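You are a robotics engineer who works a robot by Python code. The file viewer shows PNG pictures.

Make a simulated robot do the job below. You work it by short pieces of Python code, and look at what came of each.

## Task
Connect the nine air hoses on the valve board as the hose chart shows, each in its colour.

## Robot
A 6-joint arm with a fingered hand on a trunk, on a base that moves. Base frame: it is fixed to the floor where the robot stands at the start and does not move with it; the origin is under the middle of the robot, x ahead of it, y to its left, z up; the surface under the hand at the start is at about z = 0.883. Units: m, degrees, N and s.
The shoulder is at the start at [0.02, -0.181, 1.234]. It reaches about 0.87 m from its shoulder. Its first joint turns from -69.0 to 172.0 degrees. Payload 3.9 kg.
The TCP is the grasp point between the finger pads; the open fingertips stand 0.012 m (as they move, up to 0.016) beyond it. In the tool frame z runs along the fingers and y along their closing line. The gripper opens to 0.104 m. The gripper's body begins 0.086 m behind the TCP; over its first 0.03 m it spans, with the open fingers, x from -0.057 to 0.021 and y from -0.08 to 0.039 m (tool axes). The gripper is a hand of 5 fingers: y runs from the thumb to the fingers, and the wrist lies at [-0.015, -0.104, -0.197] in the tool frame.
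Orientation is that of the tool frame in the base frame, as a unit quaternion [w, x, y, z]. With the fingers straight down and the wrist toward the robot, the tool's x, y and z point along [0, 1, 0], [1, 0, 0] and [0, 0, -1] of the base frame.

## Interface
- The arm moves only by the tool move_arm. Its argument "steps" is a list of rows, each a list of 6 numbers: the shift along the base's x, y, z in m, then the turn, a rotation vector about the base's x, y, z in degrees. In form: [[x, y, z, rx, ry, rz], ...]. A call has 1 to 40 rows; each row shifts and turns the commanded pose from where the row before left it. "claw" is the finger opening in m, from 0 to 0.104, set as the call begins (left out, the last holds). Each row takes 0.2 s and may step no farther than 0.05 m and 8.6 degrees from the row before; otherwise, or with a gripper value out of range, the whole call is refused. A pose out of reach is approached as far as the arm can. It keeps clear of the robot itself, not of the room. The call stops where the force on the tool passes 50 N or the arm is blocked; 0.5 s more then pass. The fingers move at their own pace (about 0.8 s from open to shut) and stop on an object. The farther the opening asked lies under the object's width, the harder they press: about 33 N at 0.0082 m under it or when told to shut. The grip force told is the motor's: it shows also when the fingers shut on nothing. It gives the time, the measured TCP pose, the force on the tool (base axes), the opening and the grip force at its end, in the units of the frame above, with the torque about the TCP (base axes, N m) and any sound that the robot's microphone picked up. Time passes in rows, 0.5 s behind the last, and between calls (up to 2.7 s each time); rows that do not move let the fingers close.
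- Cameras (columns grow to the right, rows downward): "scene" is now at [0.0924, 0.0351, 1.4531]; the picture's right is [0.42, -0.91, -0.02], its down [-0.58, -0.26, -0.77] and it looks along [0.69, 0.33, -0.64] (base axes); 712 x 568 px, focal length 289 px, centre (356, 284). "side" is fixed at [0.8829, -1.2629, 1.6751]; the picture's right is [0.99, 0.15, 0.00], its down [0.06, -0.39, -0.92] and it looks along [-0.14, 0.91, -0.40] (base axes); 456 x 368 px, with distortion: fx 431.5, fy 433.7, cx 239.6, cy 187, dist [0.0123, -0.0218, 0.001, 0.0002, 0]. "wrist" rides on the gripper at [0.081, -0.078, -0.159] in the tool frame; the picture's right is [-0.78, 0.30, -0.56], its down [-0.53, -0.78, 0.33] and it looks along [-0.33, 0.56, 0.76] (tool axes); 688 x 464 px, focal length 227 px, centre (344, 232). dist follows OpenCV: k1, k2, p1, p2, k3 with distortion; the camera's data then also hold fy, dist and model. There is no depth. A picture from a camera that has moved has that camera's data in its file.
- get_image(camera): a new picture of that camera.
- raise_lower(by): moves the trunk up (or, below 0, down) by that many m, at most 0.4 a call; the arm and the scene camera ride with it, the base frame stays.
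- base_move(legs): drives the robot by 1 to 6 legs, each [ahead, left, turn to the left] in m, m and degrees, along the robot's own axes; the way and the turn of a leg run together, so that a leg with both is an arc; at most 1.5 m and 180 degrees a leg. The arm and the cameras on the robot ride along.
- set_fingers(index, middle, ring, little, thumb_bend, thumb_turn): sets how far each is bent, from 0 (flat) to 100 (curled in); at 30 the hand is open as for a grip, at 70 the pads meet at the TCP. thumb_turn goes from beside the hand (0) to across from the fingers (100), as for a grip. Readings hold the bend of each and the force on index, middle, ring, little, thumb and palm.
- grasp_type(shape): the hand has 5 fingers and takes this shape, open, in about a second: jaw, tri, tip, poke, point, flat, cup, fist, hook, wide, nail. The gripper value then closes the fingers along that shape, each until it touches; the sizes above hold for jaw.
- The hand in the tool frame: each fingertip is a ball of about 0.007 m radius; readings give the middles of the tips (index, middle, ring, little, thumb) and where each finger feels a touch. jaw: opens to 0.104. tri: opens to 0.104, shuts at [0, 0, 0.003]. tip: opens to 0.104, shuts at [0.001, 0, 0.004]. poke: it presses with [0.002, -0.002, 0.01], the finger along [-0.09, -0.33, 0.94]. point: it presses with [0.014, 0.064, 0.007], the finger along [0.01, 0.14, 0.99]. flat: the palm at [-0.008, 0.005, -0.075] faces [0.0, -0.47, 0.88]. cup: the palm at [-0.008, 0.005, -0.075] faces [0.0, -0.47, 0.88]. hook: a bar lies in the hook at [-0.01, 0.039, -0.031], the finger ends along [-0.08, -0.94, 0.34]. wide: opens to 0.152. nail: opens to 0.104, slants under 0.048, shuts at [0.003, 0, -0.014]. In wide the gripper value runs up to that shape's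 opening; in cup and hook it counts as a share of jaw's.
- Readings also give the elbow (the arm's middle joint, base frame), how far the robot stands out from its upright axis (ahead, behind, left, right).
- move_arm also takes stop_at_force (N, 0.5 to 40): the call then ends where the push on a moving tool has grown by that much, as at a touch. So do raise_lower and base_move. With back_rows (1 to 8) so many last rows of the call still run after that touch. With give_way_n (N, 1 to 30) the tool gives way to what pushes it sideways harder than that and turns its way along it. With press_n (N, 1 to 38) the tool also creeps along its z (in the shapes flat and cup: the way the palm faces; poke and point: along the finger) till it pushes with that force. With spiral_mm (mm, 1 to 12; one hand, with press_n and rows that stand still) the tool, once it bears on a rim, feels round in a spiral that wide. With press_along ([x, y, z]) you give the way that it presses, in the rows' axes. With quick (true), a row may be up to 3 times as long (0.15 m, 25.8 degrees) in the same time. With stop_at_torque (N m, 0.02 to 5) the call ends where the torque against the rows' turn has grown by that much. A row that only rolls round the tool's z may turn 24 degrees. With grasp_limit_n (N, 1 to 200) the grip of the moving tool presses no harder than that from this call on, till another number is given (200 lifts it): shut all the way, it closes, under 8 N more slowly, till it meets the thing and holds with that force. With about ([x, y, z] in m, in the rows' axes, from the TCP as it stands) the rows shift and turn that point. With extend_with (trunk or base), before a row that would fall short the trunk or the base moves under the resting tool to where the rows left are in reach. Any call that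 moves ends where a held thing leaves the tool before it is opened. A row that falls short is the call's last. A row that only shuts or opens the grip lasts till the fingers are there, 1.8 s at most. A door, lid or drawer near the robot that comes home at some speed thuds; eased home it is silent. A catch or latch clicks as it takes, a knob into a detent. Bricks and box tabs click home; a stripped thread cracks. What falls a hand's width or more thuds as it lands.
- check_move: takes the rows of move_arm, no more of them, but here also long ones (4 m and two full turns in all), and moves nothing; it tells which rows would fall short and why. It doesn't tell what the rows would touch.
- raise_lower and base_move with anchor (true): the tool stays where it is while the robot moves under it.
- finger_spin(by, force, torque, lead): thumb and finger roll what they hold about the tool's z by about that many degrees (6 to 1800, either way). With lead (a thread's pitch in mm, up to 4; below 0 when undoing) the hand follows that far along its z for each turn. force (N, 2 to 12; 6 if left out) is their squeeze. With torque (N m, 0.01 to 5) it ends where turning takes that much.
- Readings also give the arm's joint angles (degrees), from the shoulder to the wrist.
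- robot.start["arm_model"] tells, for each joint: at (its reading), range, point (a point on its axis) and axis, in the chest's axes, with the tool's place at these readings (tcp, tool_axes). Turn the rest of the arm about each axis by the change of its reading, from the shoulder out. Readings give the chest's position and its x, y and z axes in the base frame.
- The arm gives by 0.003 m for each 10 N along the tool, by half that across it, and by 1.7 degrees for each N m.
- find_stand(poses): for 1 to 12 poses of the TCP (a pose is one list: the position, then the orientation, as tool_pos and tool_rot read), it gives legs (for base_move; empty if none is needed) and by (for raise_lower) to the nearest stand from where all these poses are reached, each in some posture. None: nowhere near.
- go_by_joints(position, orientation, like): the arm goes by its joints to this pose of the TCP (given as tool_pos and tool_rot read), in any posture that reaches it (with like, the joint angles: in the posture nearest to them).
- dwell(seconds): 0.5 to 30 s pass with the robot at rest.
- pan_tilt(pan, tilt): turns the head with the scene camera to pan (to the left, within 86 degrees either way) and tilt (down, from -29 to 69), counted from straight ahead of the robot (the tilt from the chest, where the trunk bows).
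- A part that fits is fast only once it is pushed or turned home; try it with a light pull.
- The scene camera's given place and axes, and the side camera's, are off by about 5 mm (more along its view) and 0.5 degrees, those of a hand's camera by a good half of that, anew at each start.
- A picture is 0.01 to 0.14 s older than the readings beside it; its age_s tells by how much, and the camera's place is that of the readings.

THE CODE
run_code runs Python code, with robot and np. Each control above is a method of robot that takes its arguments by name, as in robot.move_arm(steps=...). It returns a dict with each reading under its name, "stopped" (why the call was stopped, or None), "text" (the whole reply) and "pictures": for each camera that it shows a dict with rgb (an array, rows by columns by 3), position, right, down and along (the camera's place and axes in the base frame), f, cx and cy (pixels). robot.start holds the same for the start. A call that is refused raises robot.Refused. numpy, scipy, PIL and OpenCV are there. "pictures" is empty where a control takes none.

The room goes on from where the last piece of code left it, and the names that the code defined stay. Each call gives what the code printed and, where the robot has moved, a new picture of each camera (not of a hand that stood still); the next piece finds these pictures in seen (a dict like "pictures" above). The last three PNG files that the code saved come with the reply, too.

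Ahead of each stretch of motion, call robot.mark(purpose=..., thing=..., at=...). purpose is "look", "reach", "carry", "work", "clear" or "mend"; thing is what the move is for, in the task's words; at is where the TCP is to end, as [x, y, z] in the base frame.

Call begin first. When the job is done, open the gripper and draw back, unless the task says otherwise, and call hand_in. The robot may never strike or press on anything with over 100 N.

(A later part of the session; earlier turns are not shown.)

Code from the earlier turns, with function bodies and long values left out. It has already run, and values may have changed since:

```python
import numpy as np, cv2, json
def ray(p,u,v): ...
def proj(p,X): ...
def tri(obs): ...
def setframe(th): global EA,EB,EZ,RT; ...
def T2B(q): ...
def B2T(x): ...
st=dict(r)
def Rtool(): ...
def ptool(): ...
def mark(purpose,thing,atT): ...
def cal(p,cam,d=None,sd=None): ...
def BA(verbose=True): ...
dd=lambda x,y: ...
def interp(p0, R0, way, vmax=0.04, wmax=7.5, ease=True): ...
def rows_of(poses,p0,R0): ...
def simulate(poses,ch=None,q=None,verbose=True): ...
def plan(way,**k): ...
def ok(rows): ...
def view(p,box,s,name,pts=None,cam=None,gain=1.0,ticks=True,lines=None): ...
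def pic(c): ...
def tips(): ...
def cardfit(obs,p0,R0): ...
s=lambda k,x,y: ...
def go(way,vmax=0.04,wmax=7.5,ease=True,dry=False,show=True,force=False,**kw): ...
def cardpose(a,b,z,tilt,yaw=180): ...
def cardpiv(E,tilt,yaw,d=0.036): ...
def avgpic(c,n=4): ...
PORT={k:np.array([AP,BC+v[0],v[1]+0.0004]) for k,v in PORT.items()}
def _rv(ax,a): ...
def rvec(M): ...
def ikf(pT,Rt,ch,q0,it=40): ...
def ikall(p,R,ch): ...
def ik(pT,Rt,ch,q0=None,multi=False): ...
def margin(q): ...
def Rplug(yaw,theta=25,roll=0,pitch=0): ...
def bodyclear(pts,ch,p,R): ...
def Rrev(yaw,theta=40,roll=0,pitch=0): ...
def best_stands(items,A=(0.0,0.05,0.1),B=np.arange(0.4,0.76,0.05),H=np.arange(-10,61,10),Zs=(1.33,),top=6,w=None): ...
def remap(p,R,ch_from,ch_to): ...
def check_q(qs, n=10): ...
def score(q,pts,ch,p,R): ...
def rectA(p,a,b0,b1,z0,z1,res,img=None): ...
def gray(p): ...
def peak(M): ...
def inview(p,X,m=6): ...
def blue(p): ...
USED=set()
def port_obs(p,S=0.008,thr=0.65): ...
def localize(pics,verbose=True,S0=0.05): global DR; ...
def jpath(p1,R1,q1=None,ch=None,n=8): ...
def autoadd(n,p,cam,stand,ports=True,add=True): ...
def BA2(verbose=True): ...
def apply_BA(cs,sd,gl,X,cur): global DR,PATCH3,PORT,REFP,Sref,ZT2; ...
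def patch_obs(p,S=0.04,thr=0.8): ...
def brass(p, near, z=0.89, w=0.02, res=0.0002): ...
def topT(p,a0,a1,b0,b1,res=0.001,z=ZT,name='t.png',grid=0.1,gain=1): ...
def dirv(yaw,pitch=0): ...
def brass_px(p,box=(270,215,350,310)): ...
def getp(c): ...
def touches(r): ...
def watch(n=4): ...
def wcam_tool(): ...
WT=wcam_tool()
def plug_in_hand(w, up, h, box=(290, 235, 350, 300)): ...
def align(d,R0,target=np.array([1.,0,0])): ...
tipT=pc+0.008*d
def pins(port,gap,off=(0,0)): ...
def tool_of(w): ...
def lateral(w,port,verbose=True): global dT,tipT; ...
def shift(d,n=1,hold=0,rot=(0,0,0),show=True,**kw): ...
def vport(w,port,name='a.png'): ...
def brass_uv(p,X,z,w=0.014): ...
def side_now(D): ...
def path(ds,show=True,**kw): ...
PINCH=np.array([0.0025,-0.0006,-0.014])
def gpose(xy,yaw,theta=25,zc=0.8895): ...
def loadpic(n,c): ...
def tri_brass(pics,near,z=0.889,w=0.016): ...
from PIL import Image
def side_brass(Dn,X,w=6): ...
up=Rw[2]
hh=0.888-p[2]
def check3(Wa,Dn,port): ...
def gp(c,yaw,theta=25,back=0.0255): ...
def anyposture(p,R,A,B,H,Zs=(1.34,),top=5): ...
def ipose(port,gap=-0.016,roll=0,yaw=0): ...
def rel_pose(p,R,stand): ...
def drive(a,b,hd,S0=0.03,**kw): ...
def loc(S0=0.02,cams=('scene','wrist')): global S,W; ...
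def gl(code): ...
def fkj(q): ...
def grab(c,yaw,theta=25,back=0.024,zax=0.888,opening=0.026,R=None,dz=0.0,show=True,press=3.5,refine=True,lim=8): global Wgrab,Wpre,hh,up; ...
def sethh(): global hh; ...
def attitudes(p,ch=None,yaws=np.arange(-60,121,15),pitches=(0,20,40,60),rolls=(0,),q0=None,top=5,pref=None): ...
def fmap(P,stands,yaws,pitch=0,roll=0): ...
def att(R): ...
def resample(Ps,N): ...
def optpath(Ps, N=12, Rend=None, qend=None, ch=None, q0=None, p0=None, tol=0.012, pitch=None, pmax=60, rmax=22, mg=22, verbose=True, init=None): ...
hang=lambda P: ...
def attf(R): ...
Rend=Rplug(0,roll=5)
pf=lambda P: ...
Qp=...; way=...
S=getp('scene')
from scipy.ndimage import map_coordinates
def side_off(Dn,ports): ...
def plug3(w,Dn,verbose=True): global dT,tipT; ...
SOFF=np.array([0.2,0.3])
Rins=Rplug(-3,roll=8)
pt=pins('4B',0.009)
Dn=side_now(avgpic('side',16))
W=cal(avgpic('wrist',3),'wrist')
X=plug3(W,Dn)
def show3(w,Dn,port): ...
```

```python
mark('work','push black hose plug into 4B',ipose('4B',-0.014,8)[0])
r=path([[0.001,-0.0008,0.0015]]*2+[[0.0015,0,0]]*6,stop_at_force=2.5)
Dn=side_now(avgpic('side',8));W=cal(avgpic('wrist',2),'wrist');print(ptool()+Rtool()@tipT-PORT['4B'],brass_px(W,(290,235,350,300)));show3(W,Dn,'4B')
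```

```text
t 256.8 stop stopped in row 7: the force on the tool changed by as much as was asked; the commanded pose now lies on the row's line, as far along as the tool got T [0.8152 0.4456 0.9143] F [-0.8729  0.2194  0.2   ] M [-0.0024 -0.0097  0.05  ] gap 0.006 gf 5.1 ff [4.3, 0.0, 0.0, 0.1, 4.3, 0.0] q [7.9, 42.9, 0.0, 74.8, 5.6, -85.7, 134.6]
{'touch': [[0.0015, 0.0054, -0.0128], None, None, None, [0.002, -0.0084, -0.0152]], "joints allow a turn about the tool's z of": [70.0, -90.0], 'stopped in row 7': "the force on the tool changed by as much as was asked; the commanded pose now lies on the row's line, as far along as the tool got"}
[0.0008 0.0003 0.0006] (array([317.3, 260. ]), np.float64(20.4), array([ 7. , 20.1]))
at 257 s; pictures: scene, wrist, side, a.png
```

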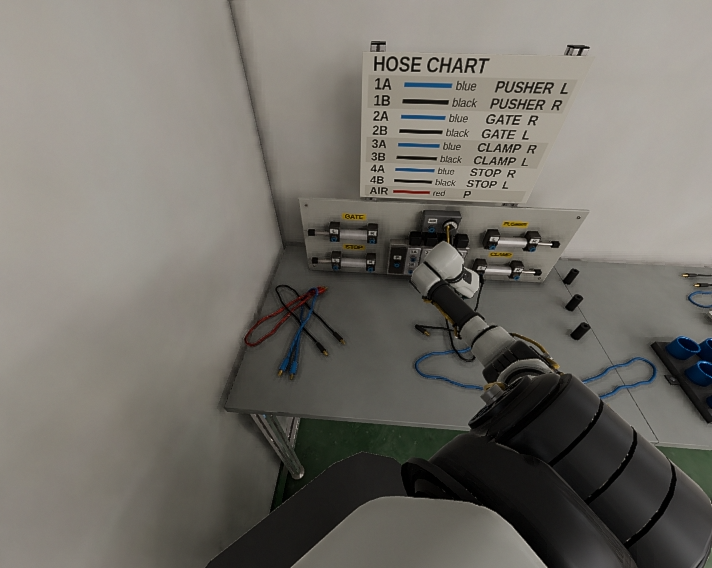

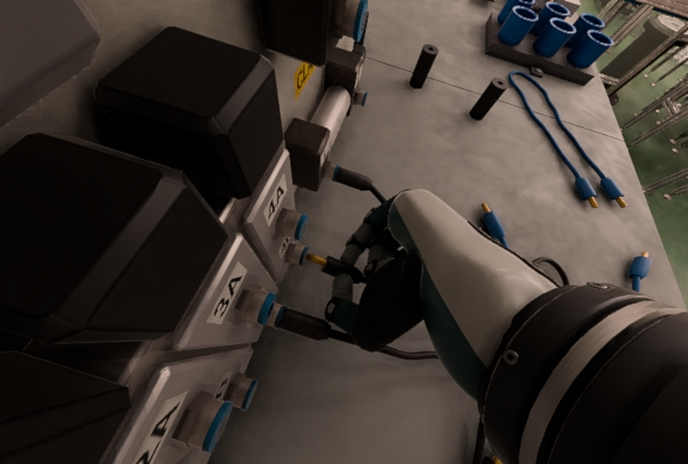

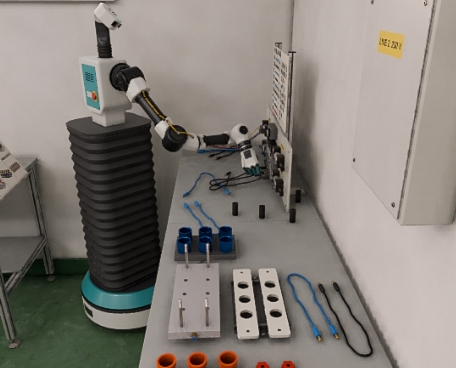

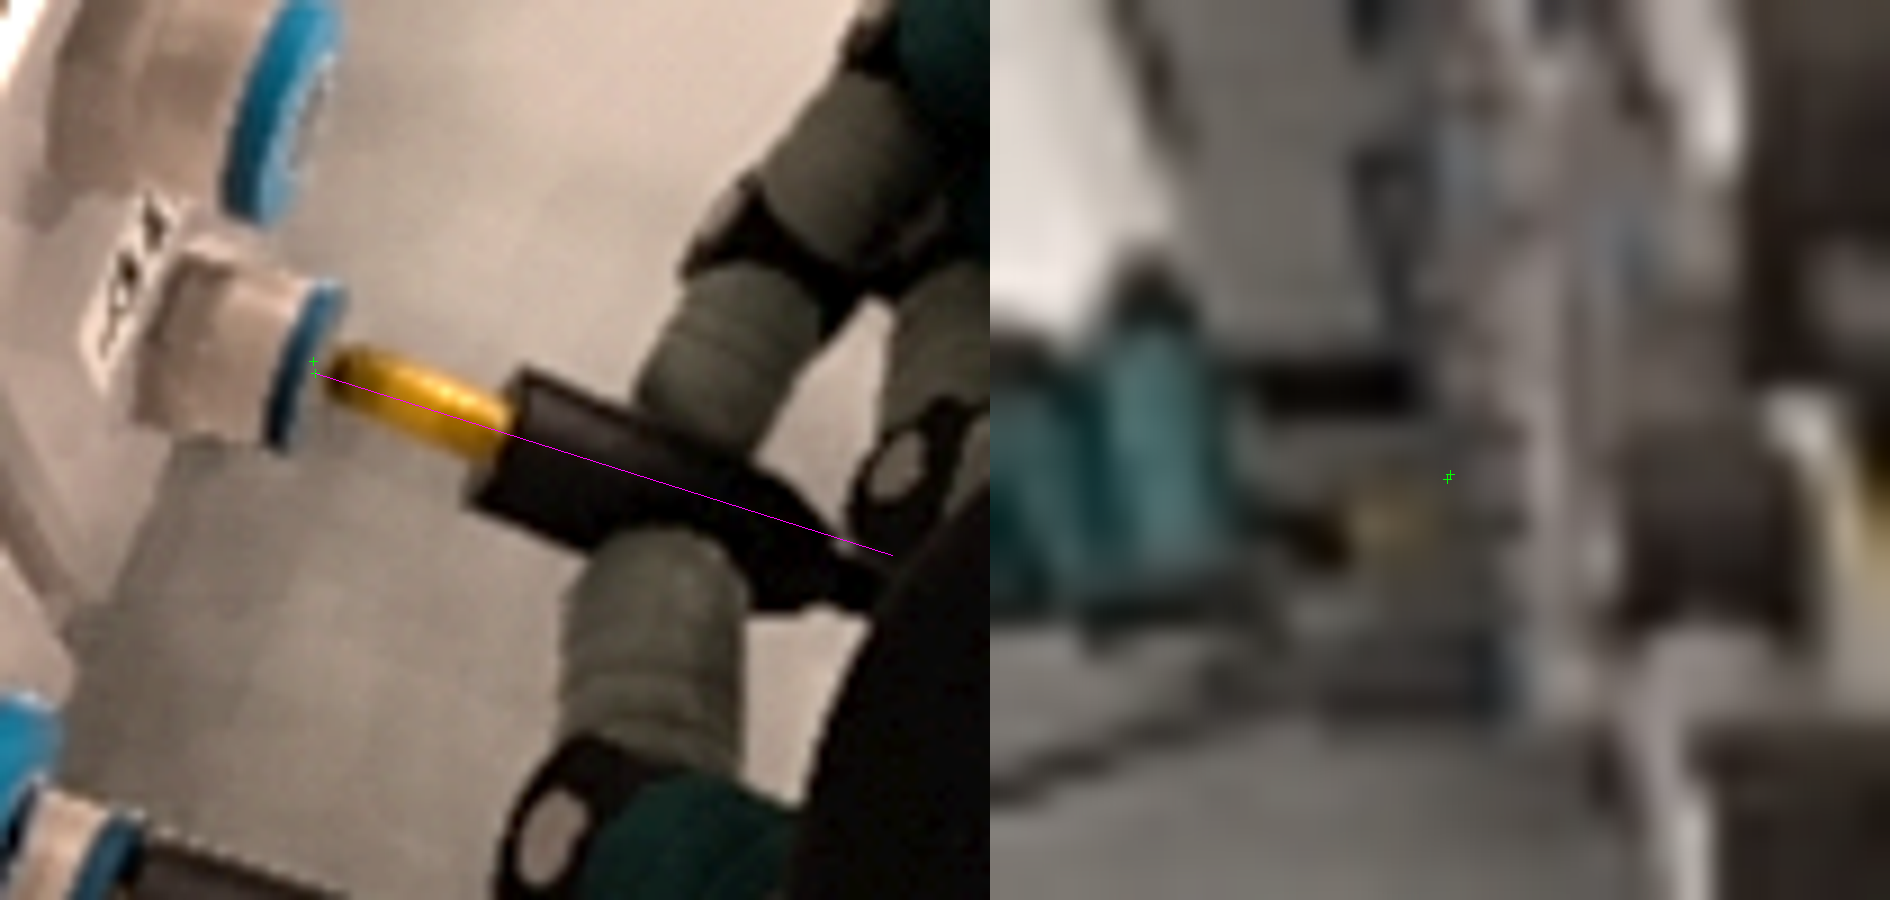

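```python
r=path([[0.0005,0.0001,0.0018]]*6,stop_at_force=6)
Dn=side_now(avgpic('side',8));W=cal(avgpic('wrist',2),'wrist');print(ptool()+Rtool()@PINCH-PORT['4B'],brass_px(W,(290,235,350,300)));show3(W,Dn,'4B')
```

```text
t 258.8 stop None T [0.8179 0.4472 0.9251] F [-1.2374 -0.4108 -1.3   ] M [-0.017   0.0146  0.02  ] gap 0.005 gf 3.2 ff [4.3, 0.0, 0.1, 0.0, 3.5, 0.1] q [8.5, 43.6, 0.0, 75.7, 6.1, -87.2, 134.1]
{'touch': [[0.0051, 0.0046, -0.0104], None, None, None, [0.0035, -0.0081, -0.014]], "joints allow a turn about the tool's z of": [70.0, -90.0]}
[-0.0291 -0.0014 -0.0005] (array([317.9, 263. ]), np.float64(15.9), array([ 6.1, 15.6]))
at 259 s; pictures: scene, wrist, side, a.png
```

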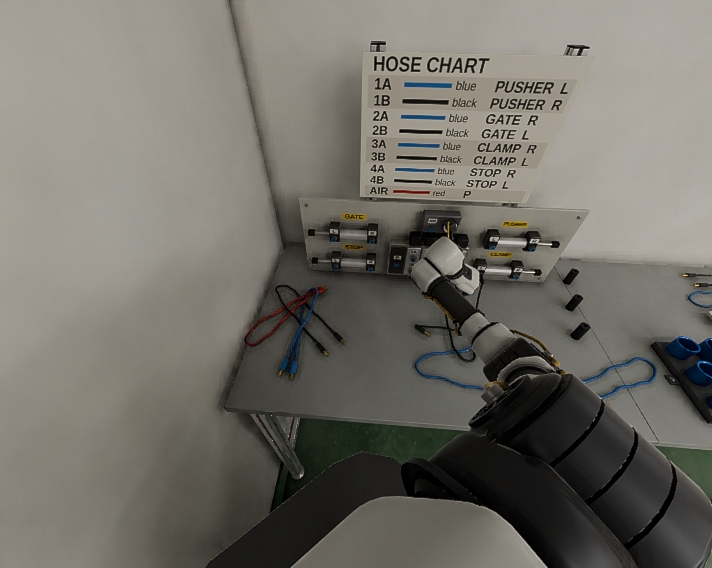

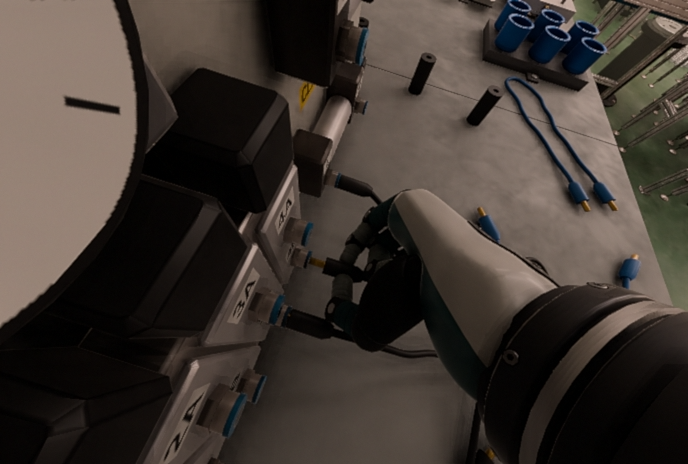

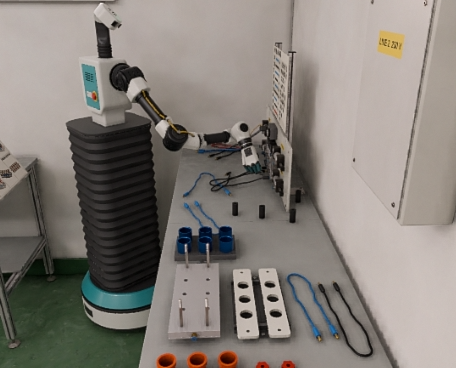

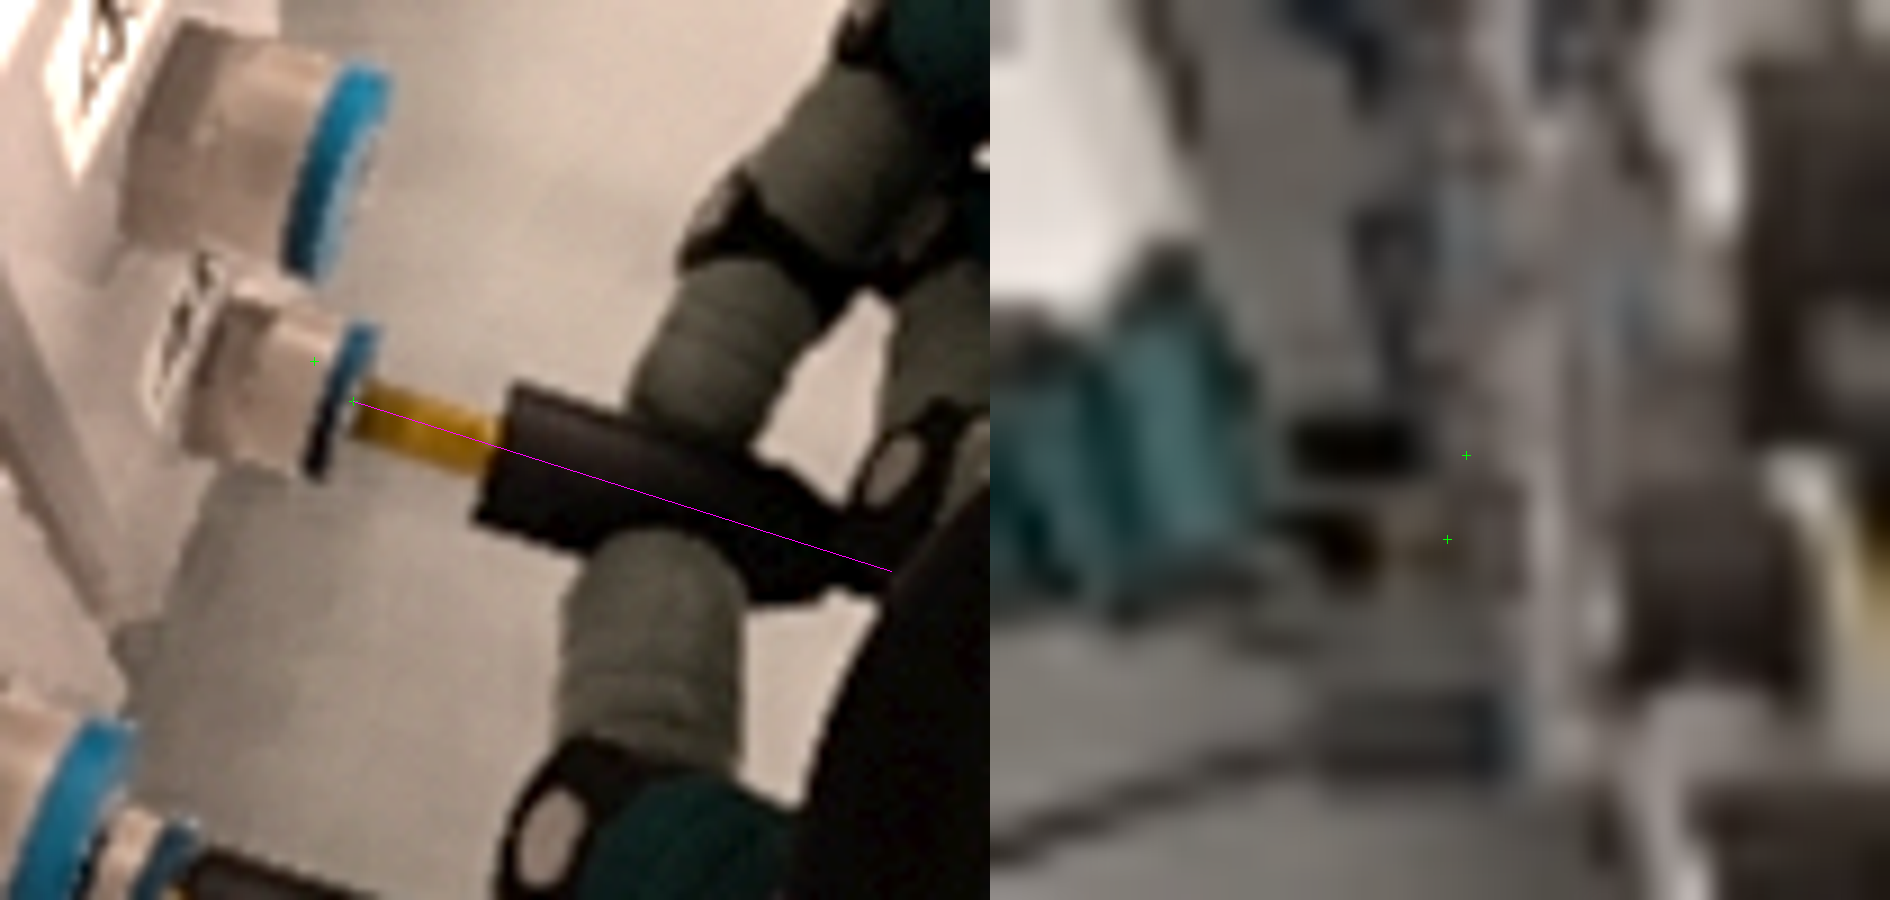

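```python
def about_pinch(Rn,d=(0,0,0)):
    return ptool()+Rtool()@PINCH+np.array(d)-Rn@PINCH,Rn
Rn=Rplug(-2,roll=8,pitch=8)
r=go([about_pinch(Rn,(0.003,0.0005,0))],wmax=2.5,stop_at_force=6)
W=getp('wrist');print(B2T(W['position']),brass_px(W,(290,235,350,300)));view(W,(290,235,380,305),10,'a.png',gain=3)
```

```text
rows 5 err 0.0 qmin [  4.  43.  75.   1. -86. 134.] qmax [  9.  43.  77.   5. -80. 141.] qend [  4.  43.  77.   1. -80. 141.] step 2.0 elbow minz 1.102 wrist max a,b 0.723 0.531
t 260.4 stop None T [0.8229 0.4468 0.9264] F [-2.2083 -0.9917 -1.1   ] M [-0.0073 -0.0291 -0.03  ] gap 0.0057 gf 8.4 ff [6.4, 0.1, 0.0, 0.0, 5.4, 0.0] q [3.2, 43.9, 0.0, 79.1, 2.0, -80.8, 141.4]
{'touch': [[0.0049, 0.0045, -0.0092], None, None, None, [0.0027, -0.0086, -0.0114]], "joints allow a turn about the tool's z of": [50.0, -90.0]}
[0.8018 0.5002 1.114 ] (array([319.6, 264.6]), np.float64(13.6), array([ 6.1, 12.1]))
at 260 s; pictures: scene, wrist, side, a.png
```

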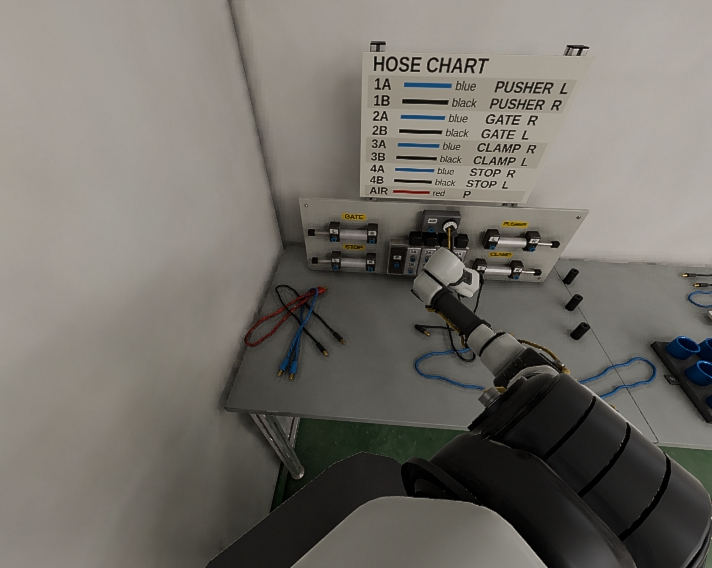

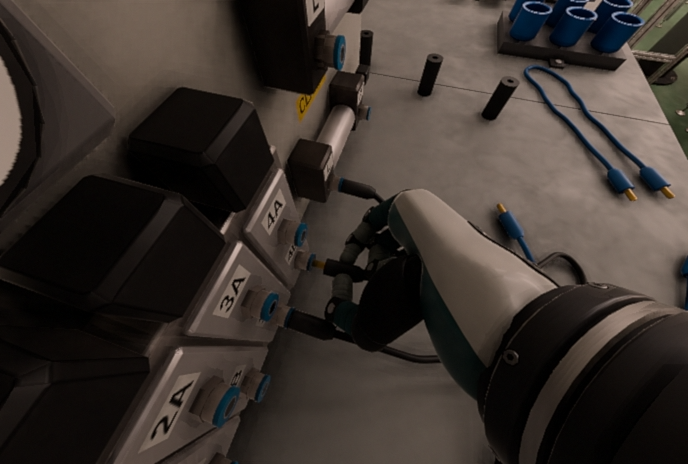

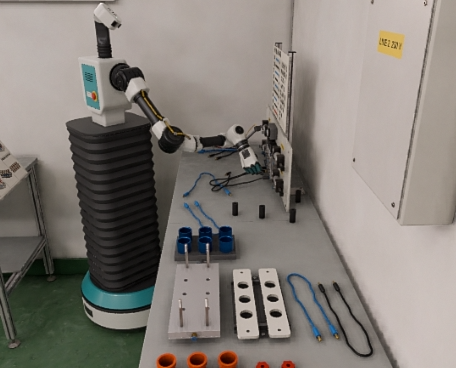

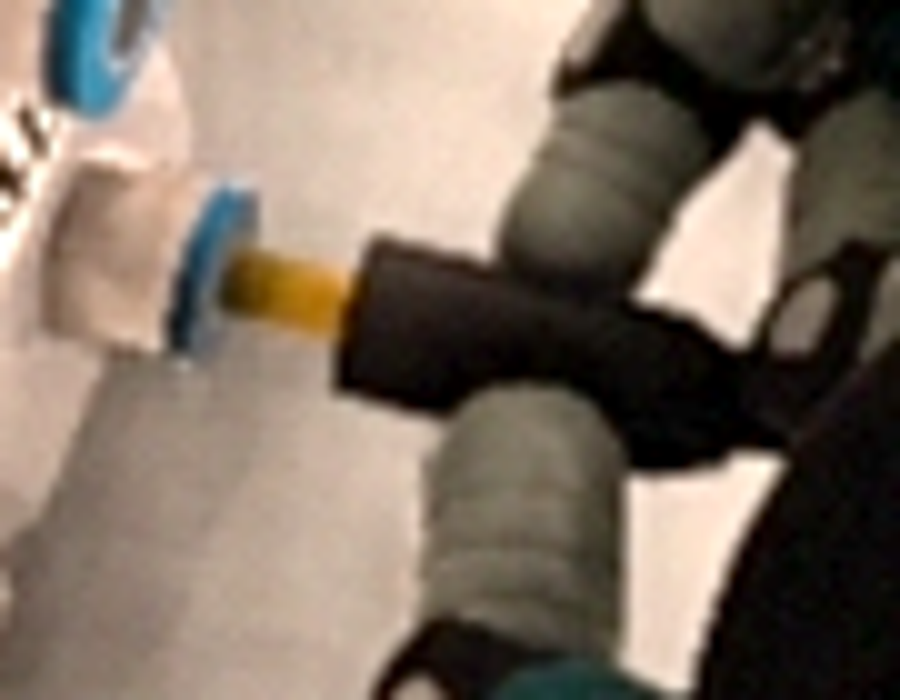

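```python
def seat(port,dz=0.0,n=9,db=0.0):
    r=path([[0,db,dz]]+[[0,0,0]]*2,claw=0,grasp_limit_n=22,show=False);print('touch',r.get('touch'),r['finger forces'])
    r=path([[0.002,0,0]]*n,stop_at_force=26);w=getp('wrist');view(w,(290,235,380,305),8,'a.png',gain=3)
    if r.get('heard')=='snap' or 'snap' in str(r.get('heard')):
        USED.add(port);return True
    return False
def tug(d=None):
    f=(np.array(st['wrist_force'])@RT)[0];d=d or (max(-f,0)*0.00055+0.0025)
    r=path([[-d/3,0,0]]*3+[[0,0,0]]*2,show=False);print('pull',(np.array(r['mean force'])@RT).round(1),'back',round(d,4))
    w=getp('wrist');view(w,(290,235,380,305),8,'b.png',gain=3)
if seat('4B',dz=-0.0015): tug()
```

```text
touch [[0.0049, 0.0056, -0.0074], None, None, None, [0.0047, -0.0071, -0.0095]] [19.5, 0.0, 0.0, 0.0, 18.5, 0.0]
t 263.3 stop None T [0.8332 0.4467 0.9238] F [-20.1275   2.3775  -1.2   ] M [-0.0197 -0.2013 -0.1   ] gap 0.0047 gf 22.1 ff [21.1, 0.1, 0.0, 0.0, 23.0, 0.0] q [7.6, 42.2, 0.0, 73.3, 0.4, -78.8, 138.8]
{'touch': [[0.0046, 0.0051, -0.0106], None, None, None, [0.0011, -0.0075, -0.0141]], "joints allow a turn about the tool's z of": [60.0, -80.0]}
at 263 s; pictures: scene, wrist, side, a.png
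```

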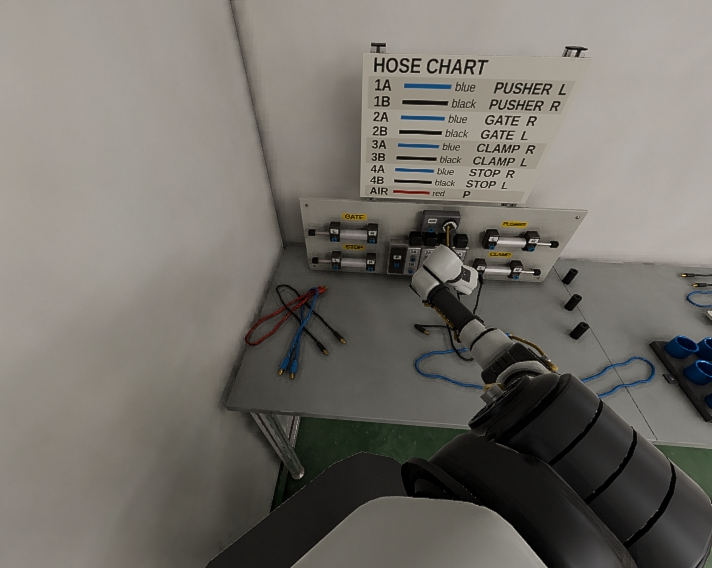

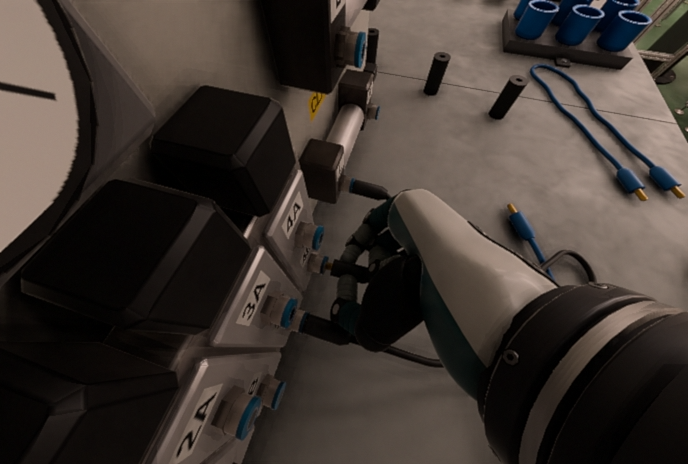

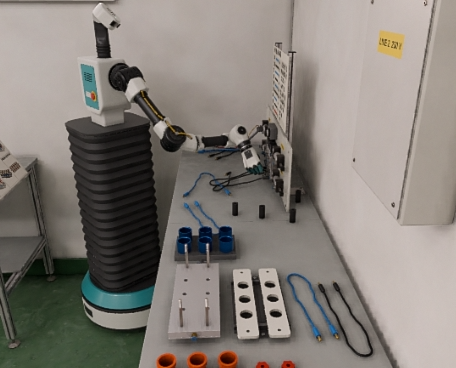

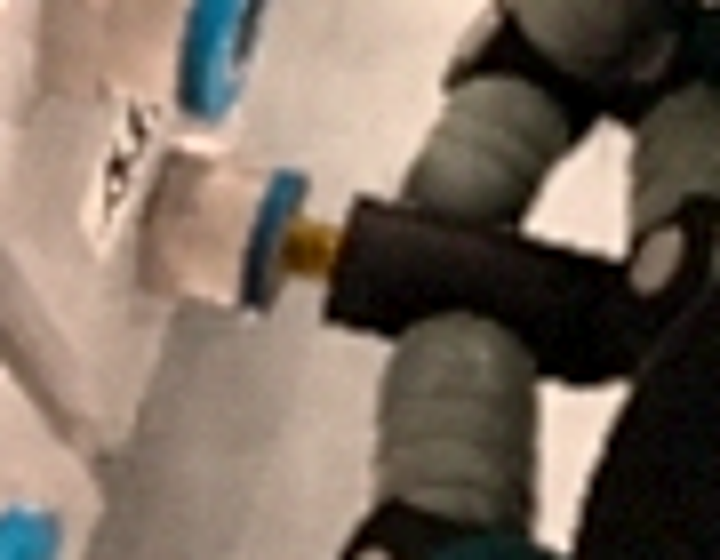

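```python
r=path([[0.001,0.0008,-0.0004]]*2+[[0.0015,0,0]]*2,stop_at_force=10);w=getp('wrist');view(w,(290,235,380,305),8,'a.png',gain=3)
```

```text
t 264.6 stop None T [0.8352 0.4472 0.923 ] F [-27.0673  -0.209    1.6   ] M [ 0.0676 -0.2644 -0.1   ] gap 0.0052 gf 21.9 ff [23.1, 0.1, 0.0, 0.0, 27.6, 0.0] q [9.0, 41.5, 0.0, 71.6, -0.4, -78.3, 138.1]
{'touch': [[0.0039, 0.005, -0.0113], None, None, None, [-0.0013, -0.0071, -0.0162]], "joints allow a turn about the tool's z of": [70.0, -80.0]}
at 265 s; pictures: scene, wrist, side, a.png
```

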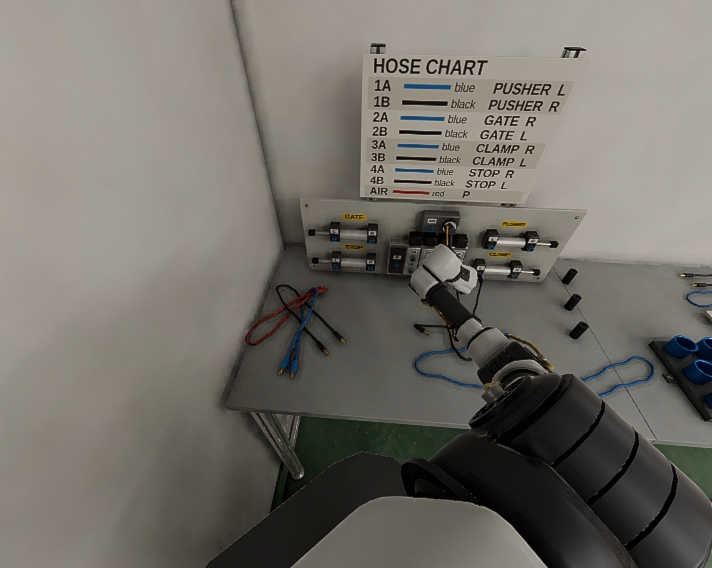

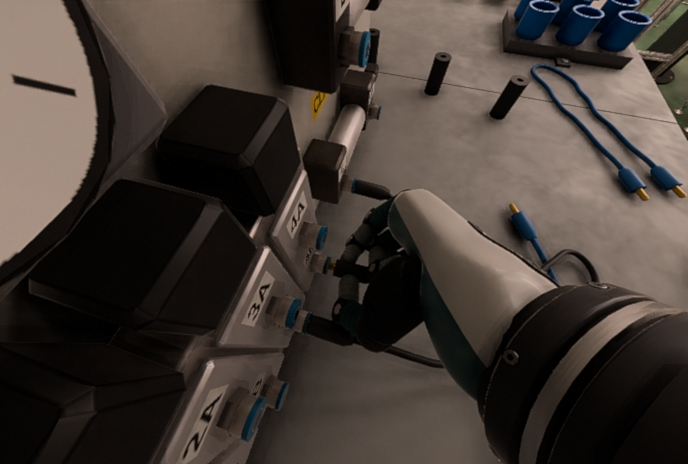

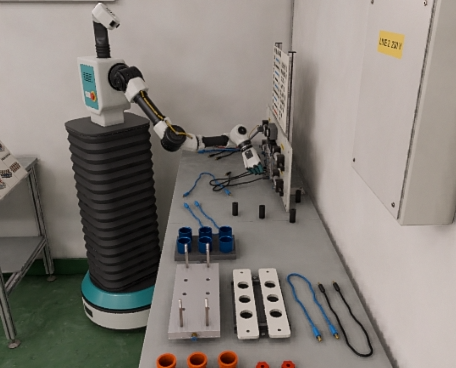

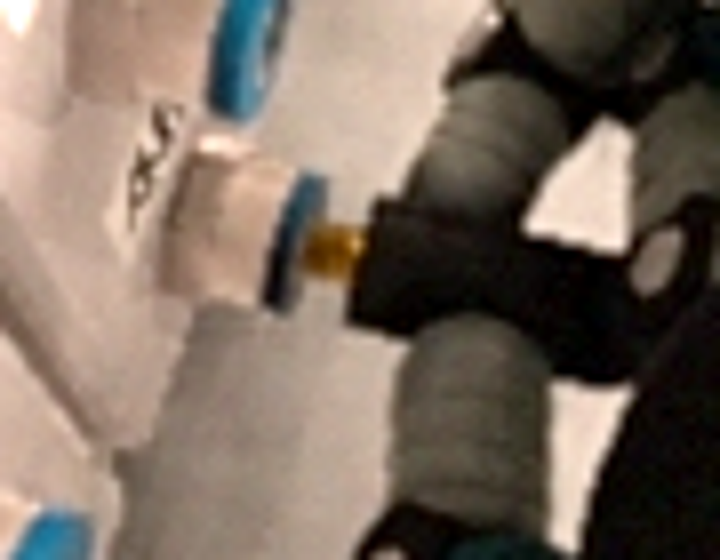

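```python
w0=w
mark('mend','black hose plug, stuck half way in 4B',ptool()+[-0.012,0,0])
r=path([[-0.004,0,0]]*3+[[0,0,0]],show=True)
r=path([[0,0,0],[-0.003,0,0],[-0.003,0,0]],claw=0.016)
W=cal(avgpic('wrist',3),'wrist');localize([W],S0=0.006)
view(W,(290,235,380,305),12,'a.png',gain=3,pts=[ptool()+Rtool()@PINCH],lines=[(PORT['4B']+[0.01,0,0],PORT['4B']-[0.05,0,0])]);print(ptool()+Rtool()@PINCH-PORT['4B'])
Dn=side_now(avgpic('side',12));u=proj(Dn,T2B(PORT['4B']));view(Dn,(u[0]-20,u[1]-15,u[0]+10,u[1]+15),30,'b.png',gain=1.3,pts=[PORT['4B'],PORT['4B']-[0.02,0,0]])
```

```text
t 265.5 stop None T [0.8331 0.4469 0.9229] F [-6.9859 -0.719   1.1   ] M [ 0.0315 -0.0388 -0.04  ] gap 0.0045 gf 21.9 ff [23.2, 0.0, 0.0, 0.0, 24.8, 0.0] q [6.7, 42.3, 0.0, 74.5, 0.3, -79.0, 139.5]
{'touch': [[0.0043, 0.0048, -0.0125], None, None, None, [0.001, -0.0069, -0.0148]], "joints allow a turn about the tool's z of": [60.0, -90.0]}
t 268.1 stop None T [0.8278 0.4471 0.9271] F [ 1.4766 -2.3302  3.3   ] M [ 0.1674  0.0507 -0.06  ] gap 0.0185 gf 0.1 ff [0.1, 0.7, 0.0, 0.0, 3.7, 0.0] q [4.7, 43.4, 0.0, 77.3, 1.4, -80.1, 140.6]
{'touch': [None, [-0.0083, 0.0097, -0.0237], None, None, [-0.002, -0.0433, -0.0127]], "joints allow a turn about the tool's z of": [60.0, -90.0]}
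drift [-25.   -2.6] -1.78 n 6 rms 0.4 base [ 0.102  0.71  39.519]
[-0.0225 -0.0009  0.0009]
at 268 s; pictures: scene, wrist, side, a.png, b.png
```

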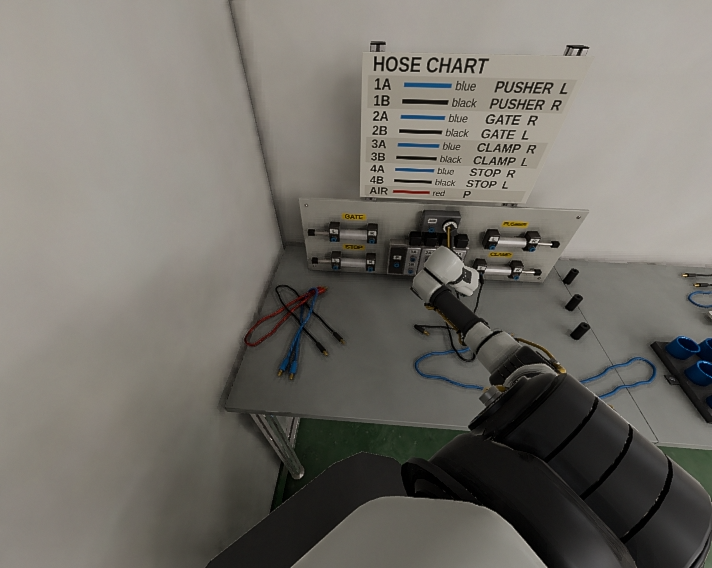

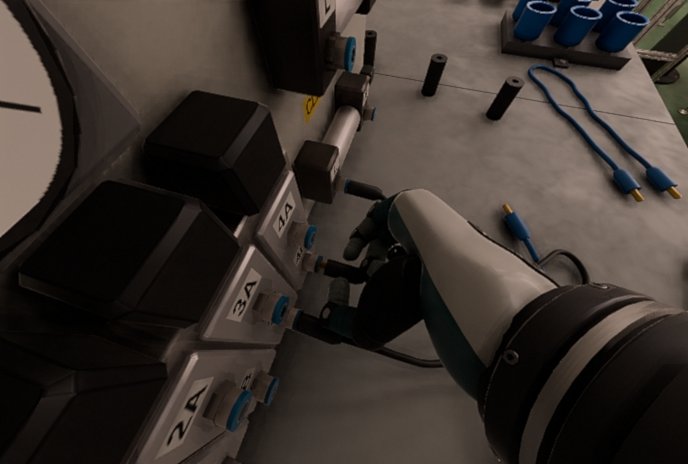

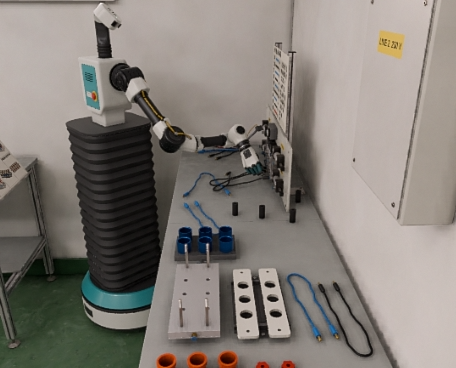

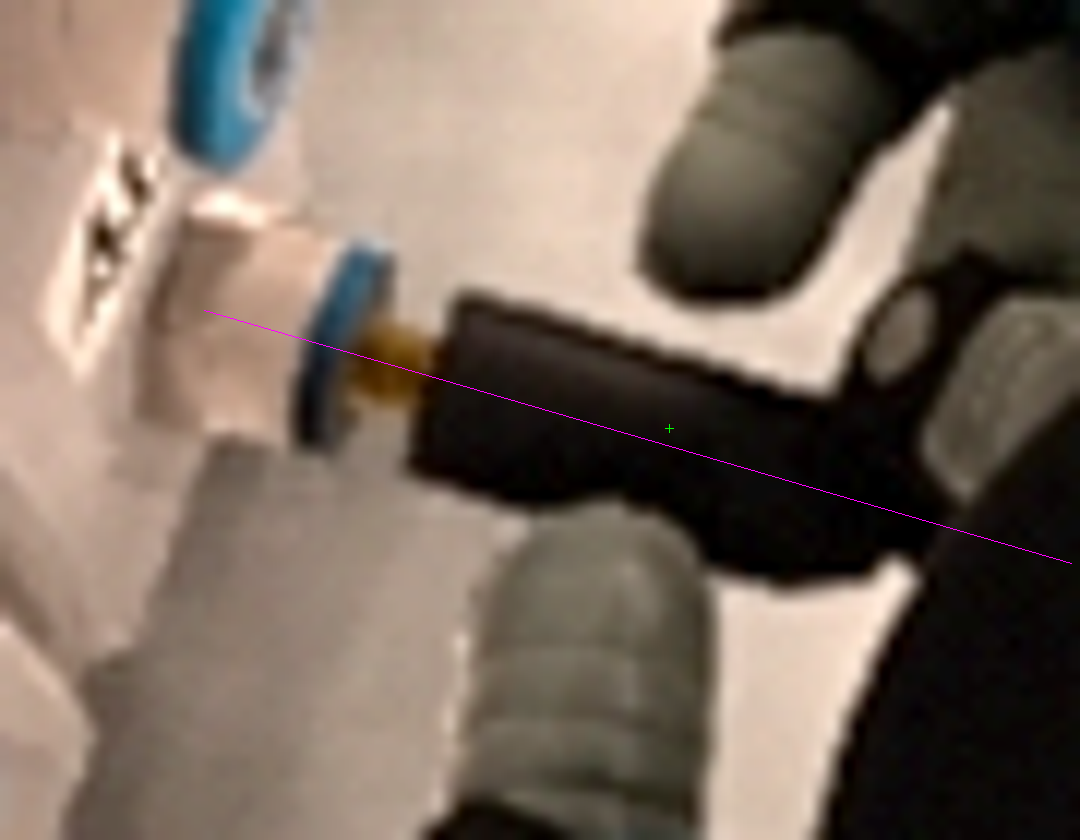

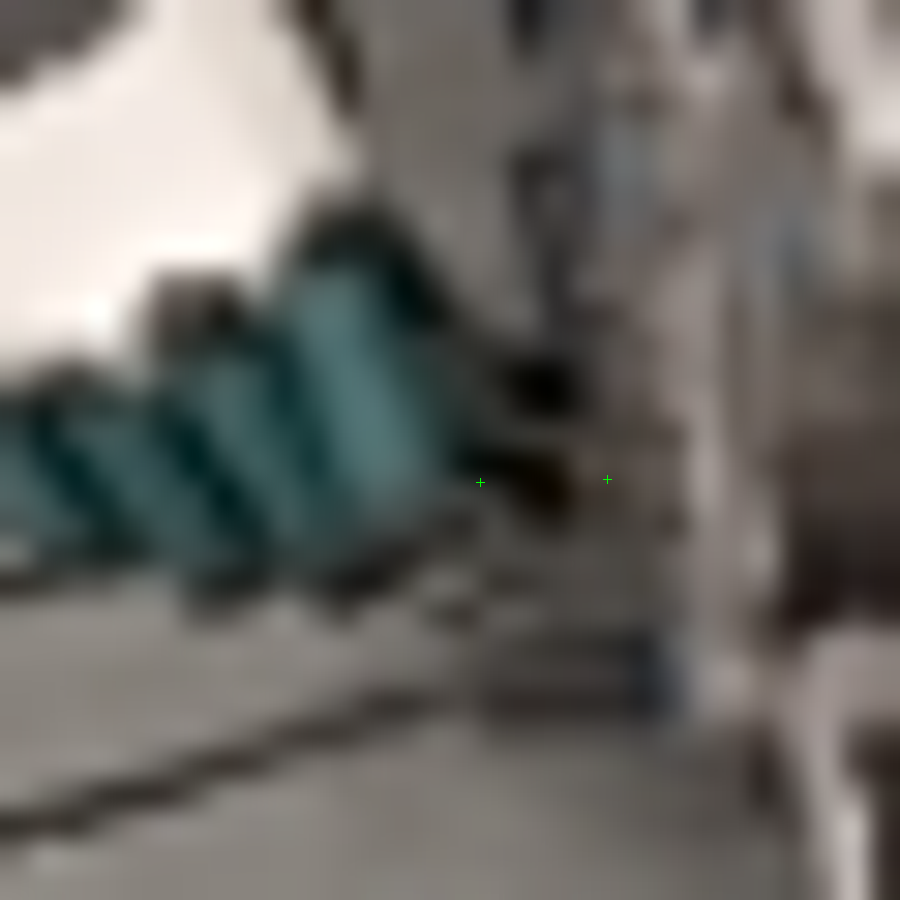

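```python
Rn=Rplug(-4,roll=12,pitch=5)
d=PORT['4B']+[-0.0265,0.0008,-0.0005]-(ptool()+Rtool()@PINCH);print(d)
r=go([about_pinch(Rn,d)],wmax=3,show=False)
r=path([[0,0,0]]*4,claw=0,grasp_limit_n=22);print(np.array(r['mean force'])@RT)
w=getp('wrist');view(w,(290,235,380,305),10,'a.png',gain=3,lines=[(PORT['4B']+[0.01,0,0],PORT['4B']-[0.05,0,0])])
```

```text
[-0.004   0.0017 -0.0014]
t 271.2 stop None T [0.8211 0.4507 0.9224] F [ 1.8453 -2.1083  2.1   ] M [-0.      0.0412  0.06  ] gap 0.0078 gf 22.3 ff [21.2, 0.0, 0.0, 0.1, 19.3, 0.0] q [5.6, 44.3, 0.0, 77.5, 7.0, -82.4, 140.6]
{'mean force': [1.33, -2.19, 1.73], 'touch': [[0.0033, 0.0059, -0.0142], None, None, None, [0.0028, -0.0071, -0.0151]], "joints allow a turn about the tool's z of": [60.0, -90.0]}
[ 0.7615 -2.4465  1.73  ]
at 271 s; pictures: scene, wrist, side, a.png
```

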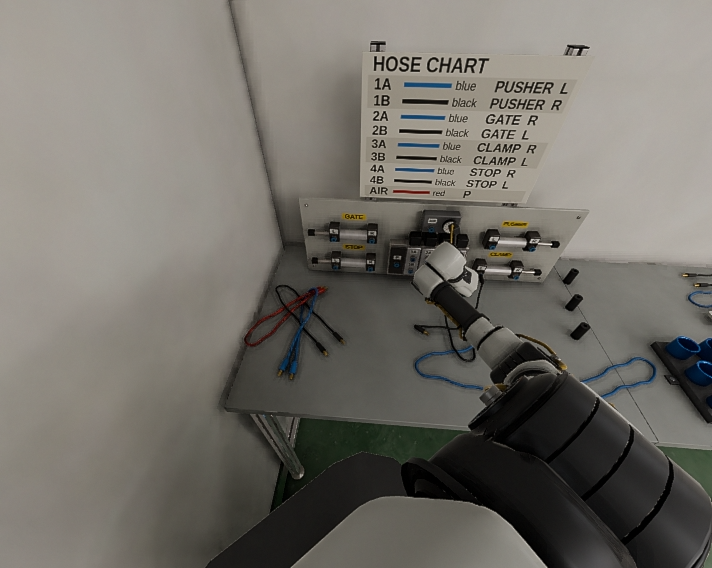

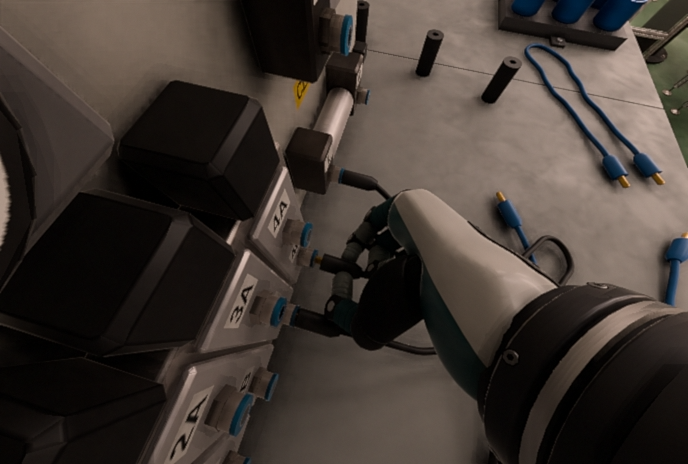

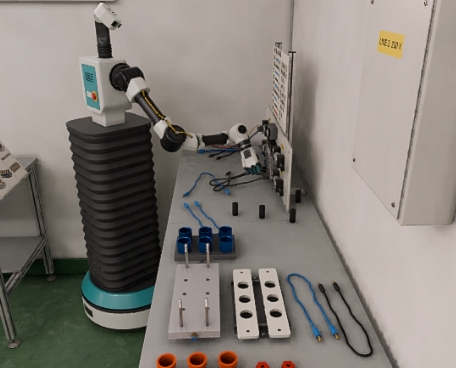

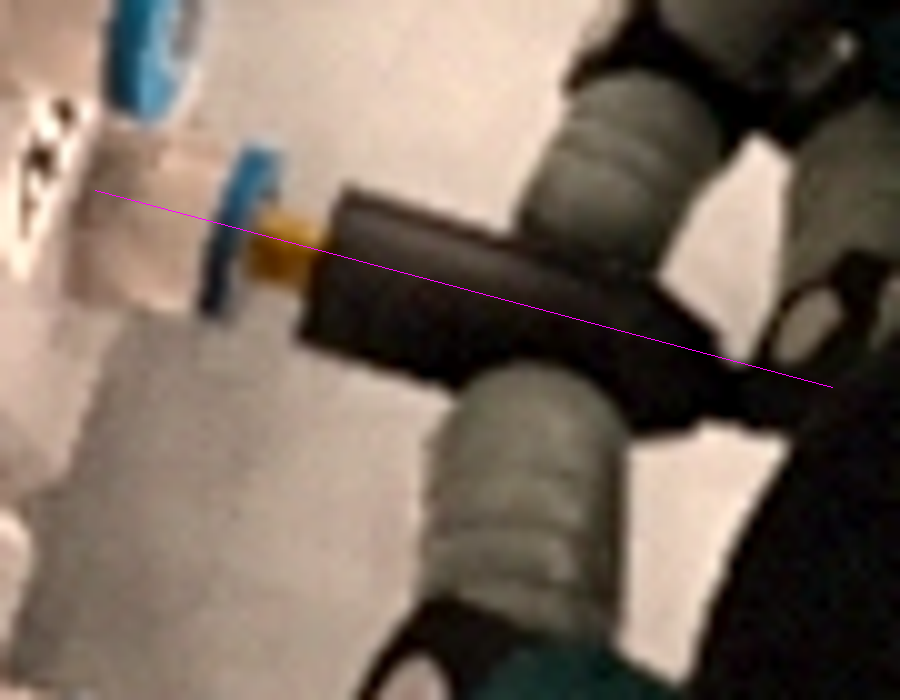

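```python
mark('work','push black hose plug into 4B',ptool()+[0.010,0,0])
r=path([[0.002,0,0.0001]]*4,stop_at_force=26);print(brass_px(getp('wrist'),(300,245,350,285)))
if not r.get('heard'):
    r=path([[0.002,0,0.0001]]*4,stop_at_force=16)
w=getp('wrist');view(w,(290,235,380,305),10,'a.png',gain=3,lines=[(PORT['4B']+[0.01,0,0],PORT['4B']-[0.05,0,0])])
```

```text
t 272.4 stop None T [0.8237 0.4505 0.9223] F [-11.6881  -2.2425   2.1   ] M [ 0.0268 -0.1406 -0.01  ] gap 0.0077 gf 22.4 ff [22.6, 0.1, 0.0, 0.1, 22.5, 0.0] q [7.2, 43.6, 0.0, 75.4, 6.4, -82.0, 139.6]
{'touch': [[0.0031, 0.0072, -0.0143], None, None, None, [0.0025, -0.0059, -0.0149]], "joints allow a turn about the tool's z of": [60.0, -90.0]}
(array([321.3, 261. ]), np.float64(175.4), array([5.7, 6.5]))
t 273.6 stop None T [0.8267 0.4516 0.9219] F [-22.7983  -0.0946   3.4   ] M [ 0.0535 -0.1988 -0.11  ] gap 0.0086 gf 21.9 ff [22.5, 0.0, 0.0, 0.0, 25.6, 0.0] q [9.1, 43.0, 0.0, 72.9, 5.6, -81.2, 138.5]
{'touch': [[0.0025, 0.0066, -0.0137], None, None, None, [0.0015, -0.0055, -0.0162]], "joints allow a turn about the tool's z of": [80.0, -90.0]}
at 274 s; pictures: scene, wrist, side, a.png
```

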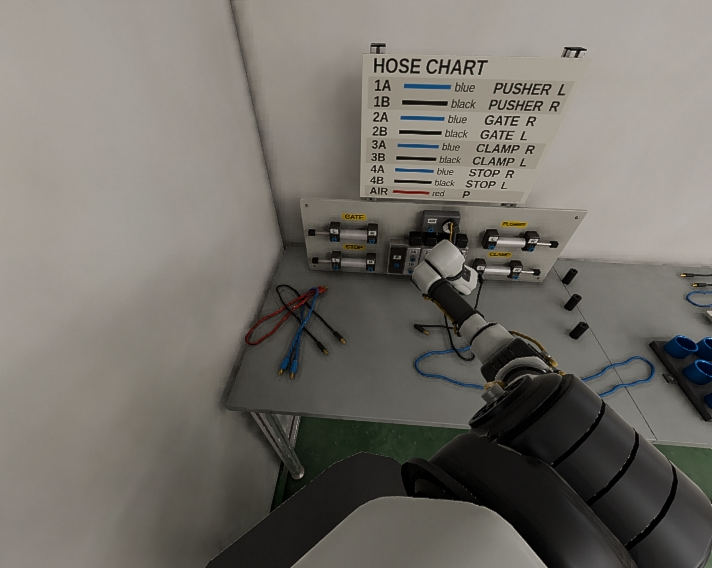

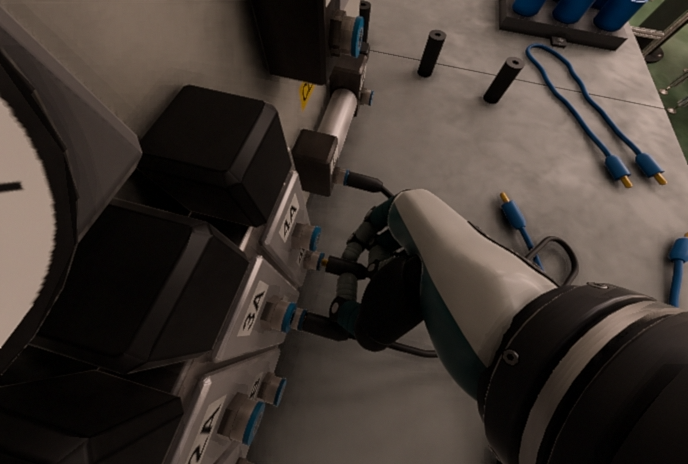

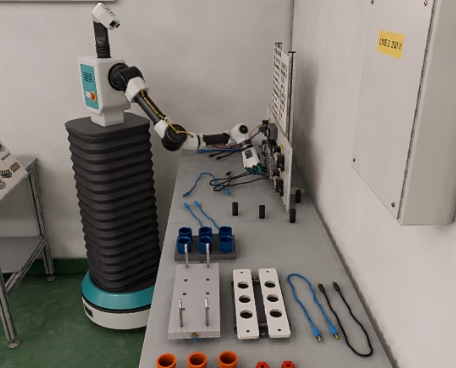

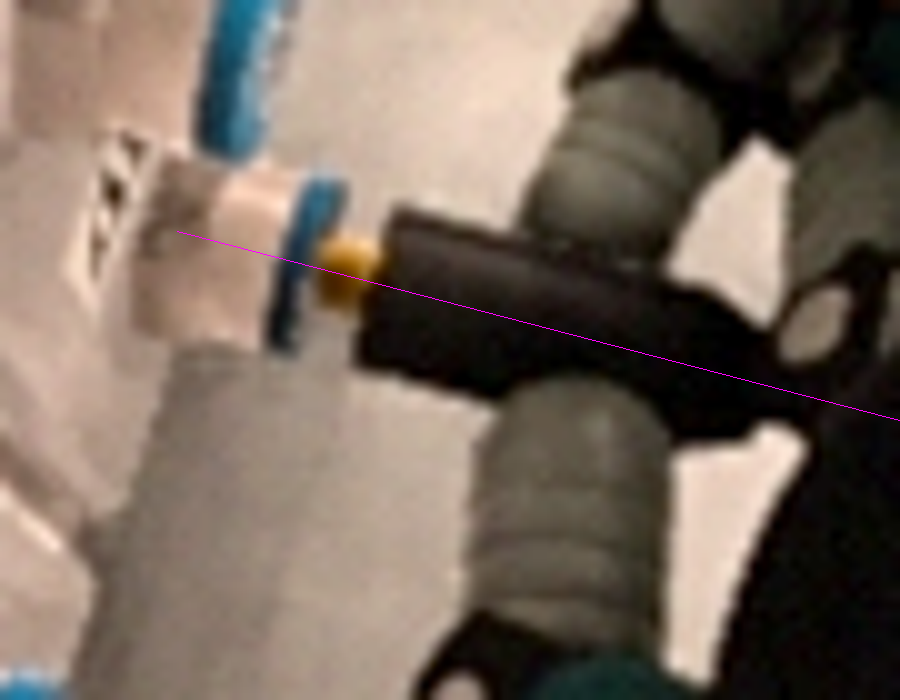

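```python
r=path([[0.0003,0.0007,0.0003]]*3+[[0,0,0]]*2);print(np.array(r['mean force'])@RT,brass_px(getp('wrist'),(300,245,350,285)))
w=getp('wrist');view(w,(290,235,380,305),10,'a.png',gain=3,lines=[(PORT['4B']+[0.01,0,0],PORT['4B']-[0.05,0,0])])
```

```text
t 274.7 stop None T [0.8343 0.4509 0.9221] F [-16.4635  -4.8665   3.    ] M [ 0.1191 -0.2254 -0.07  ] gap 0.0082 gf 21.8 ff [24.7, 0.0, 0.0, 0.0, 25.2, 0.1] q [10.1, 42.6, 0.0, 72.1, 5.0, -81.2, 137.9]
{'mean force': [-15.32, -8.49, 2.55], 'touch': [[0.0027, 0.0068, -0.014], None, None, None, [0.0008, -0.0065, -0.0164]], "joints allow a turn about the tool's z of": [80.0, -90.0], 'heard': 'snap'}
[-16.9174  -4.537    2.55  ] None
at 275 s; pictures: scene, wrist, side, a.png
```

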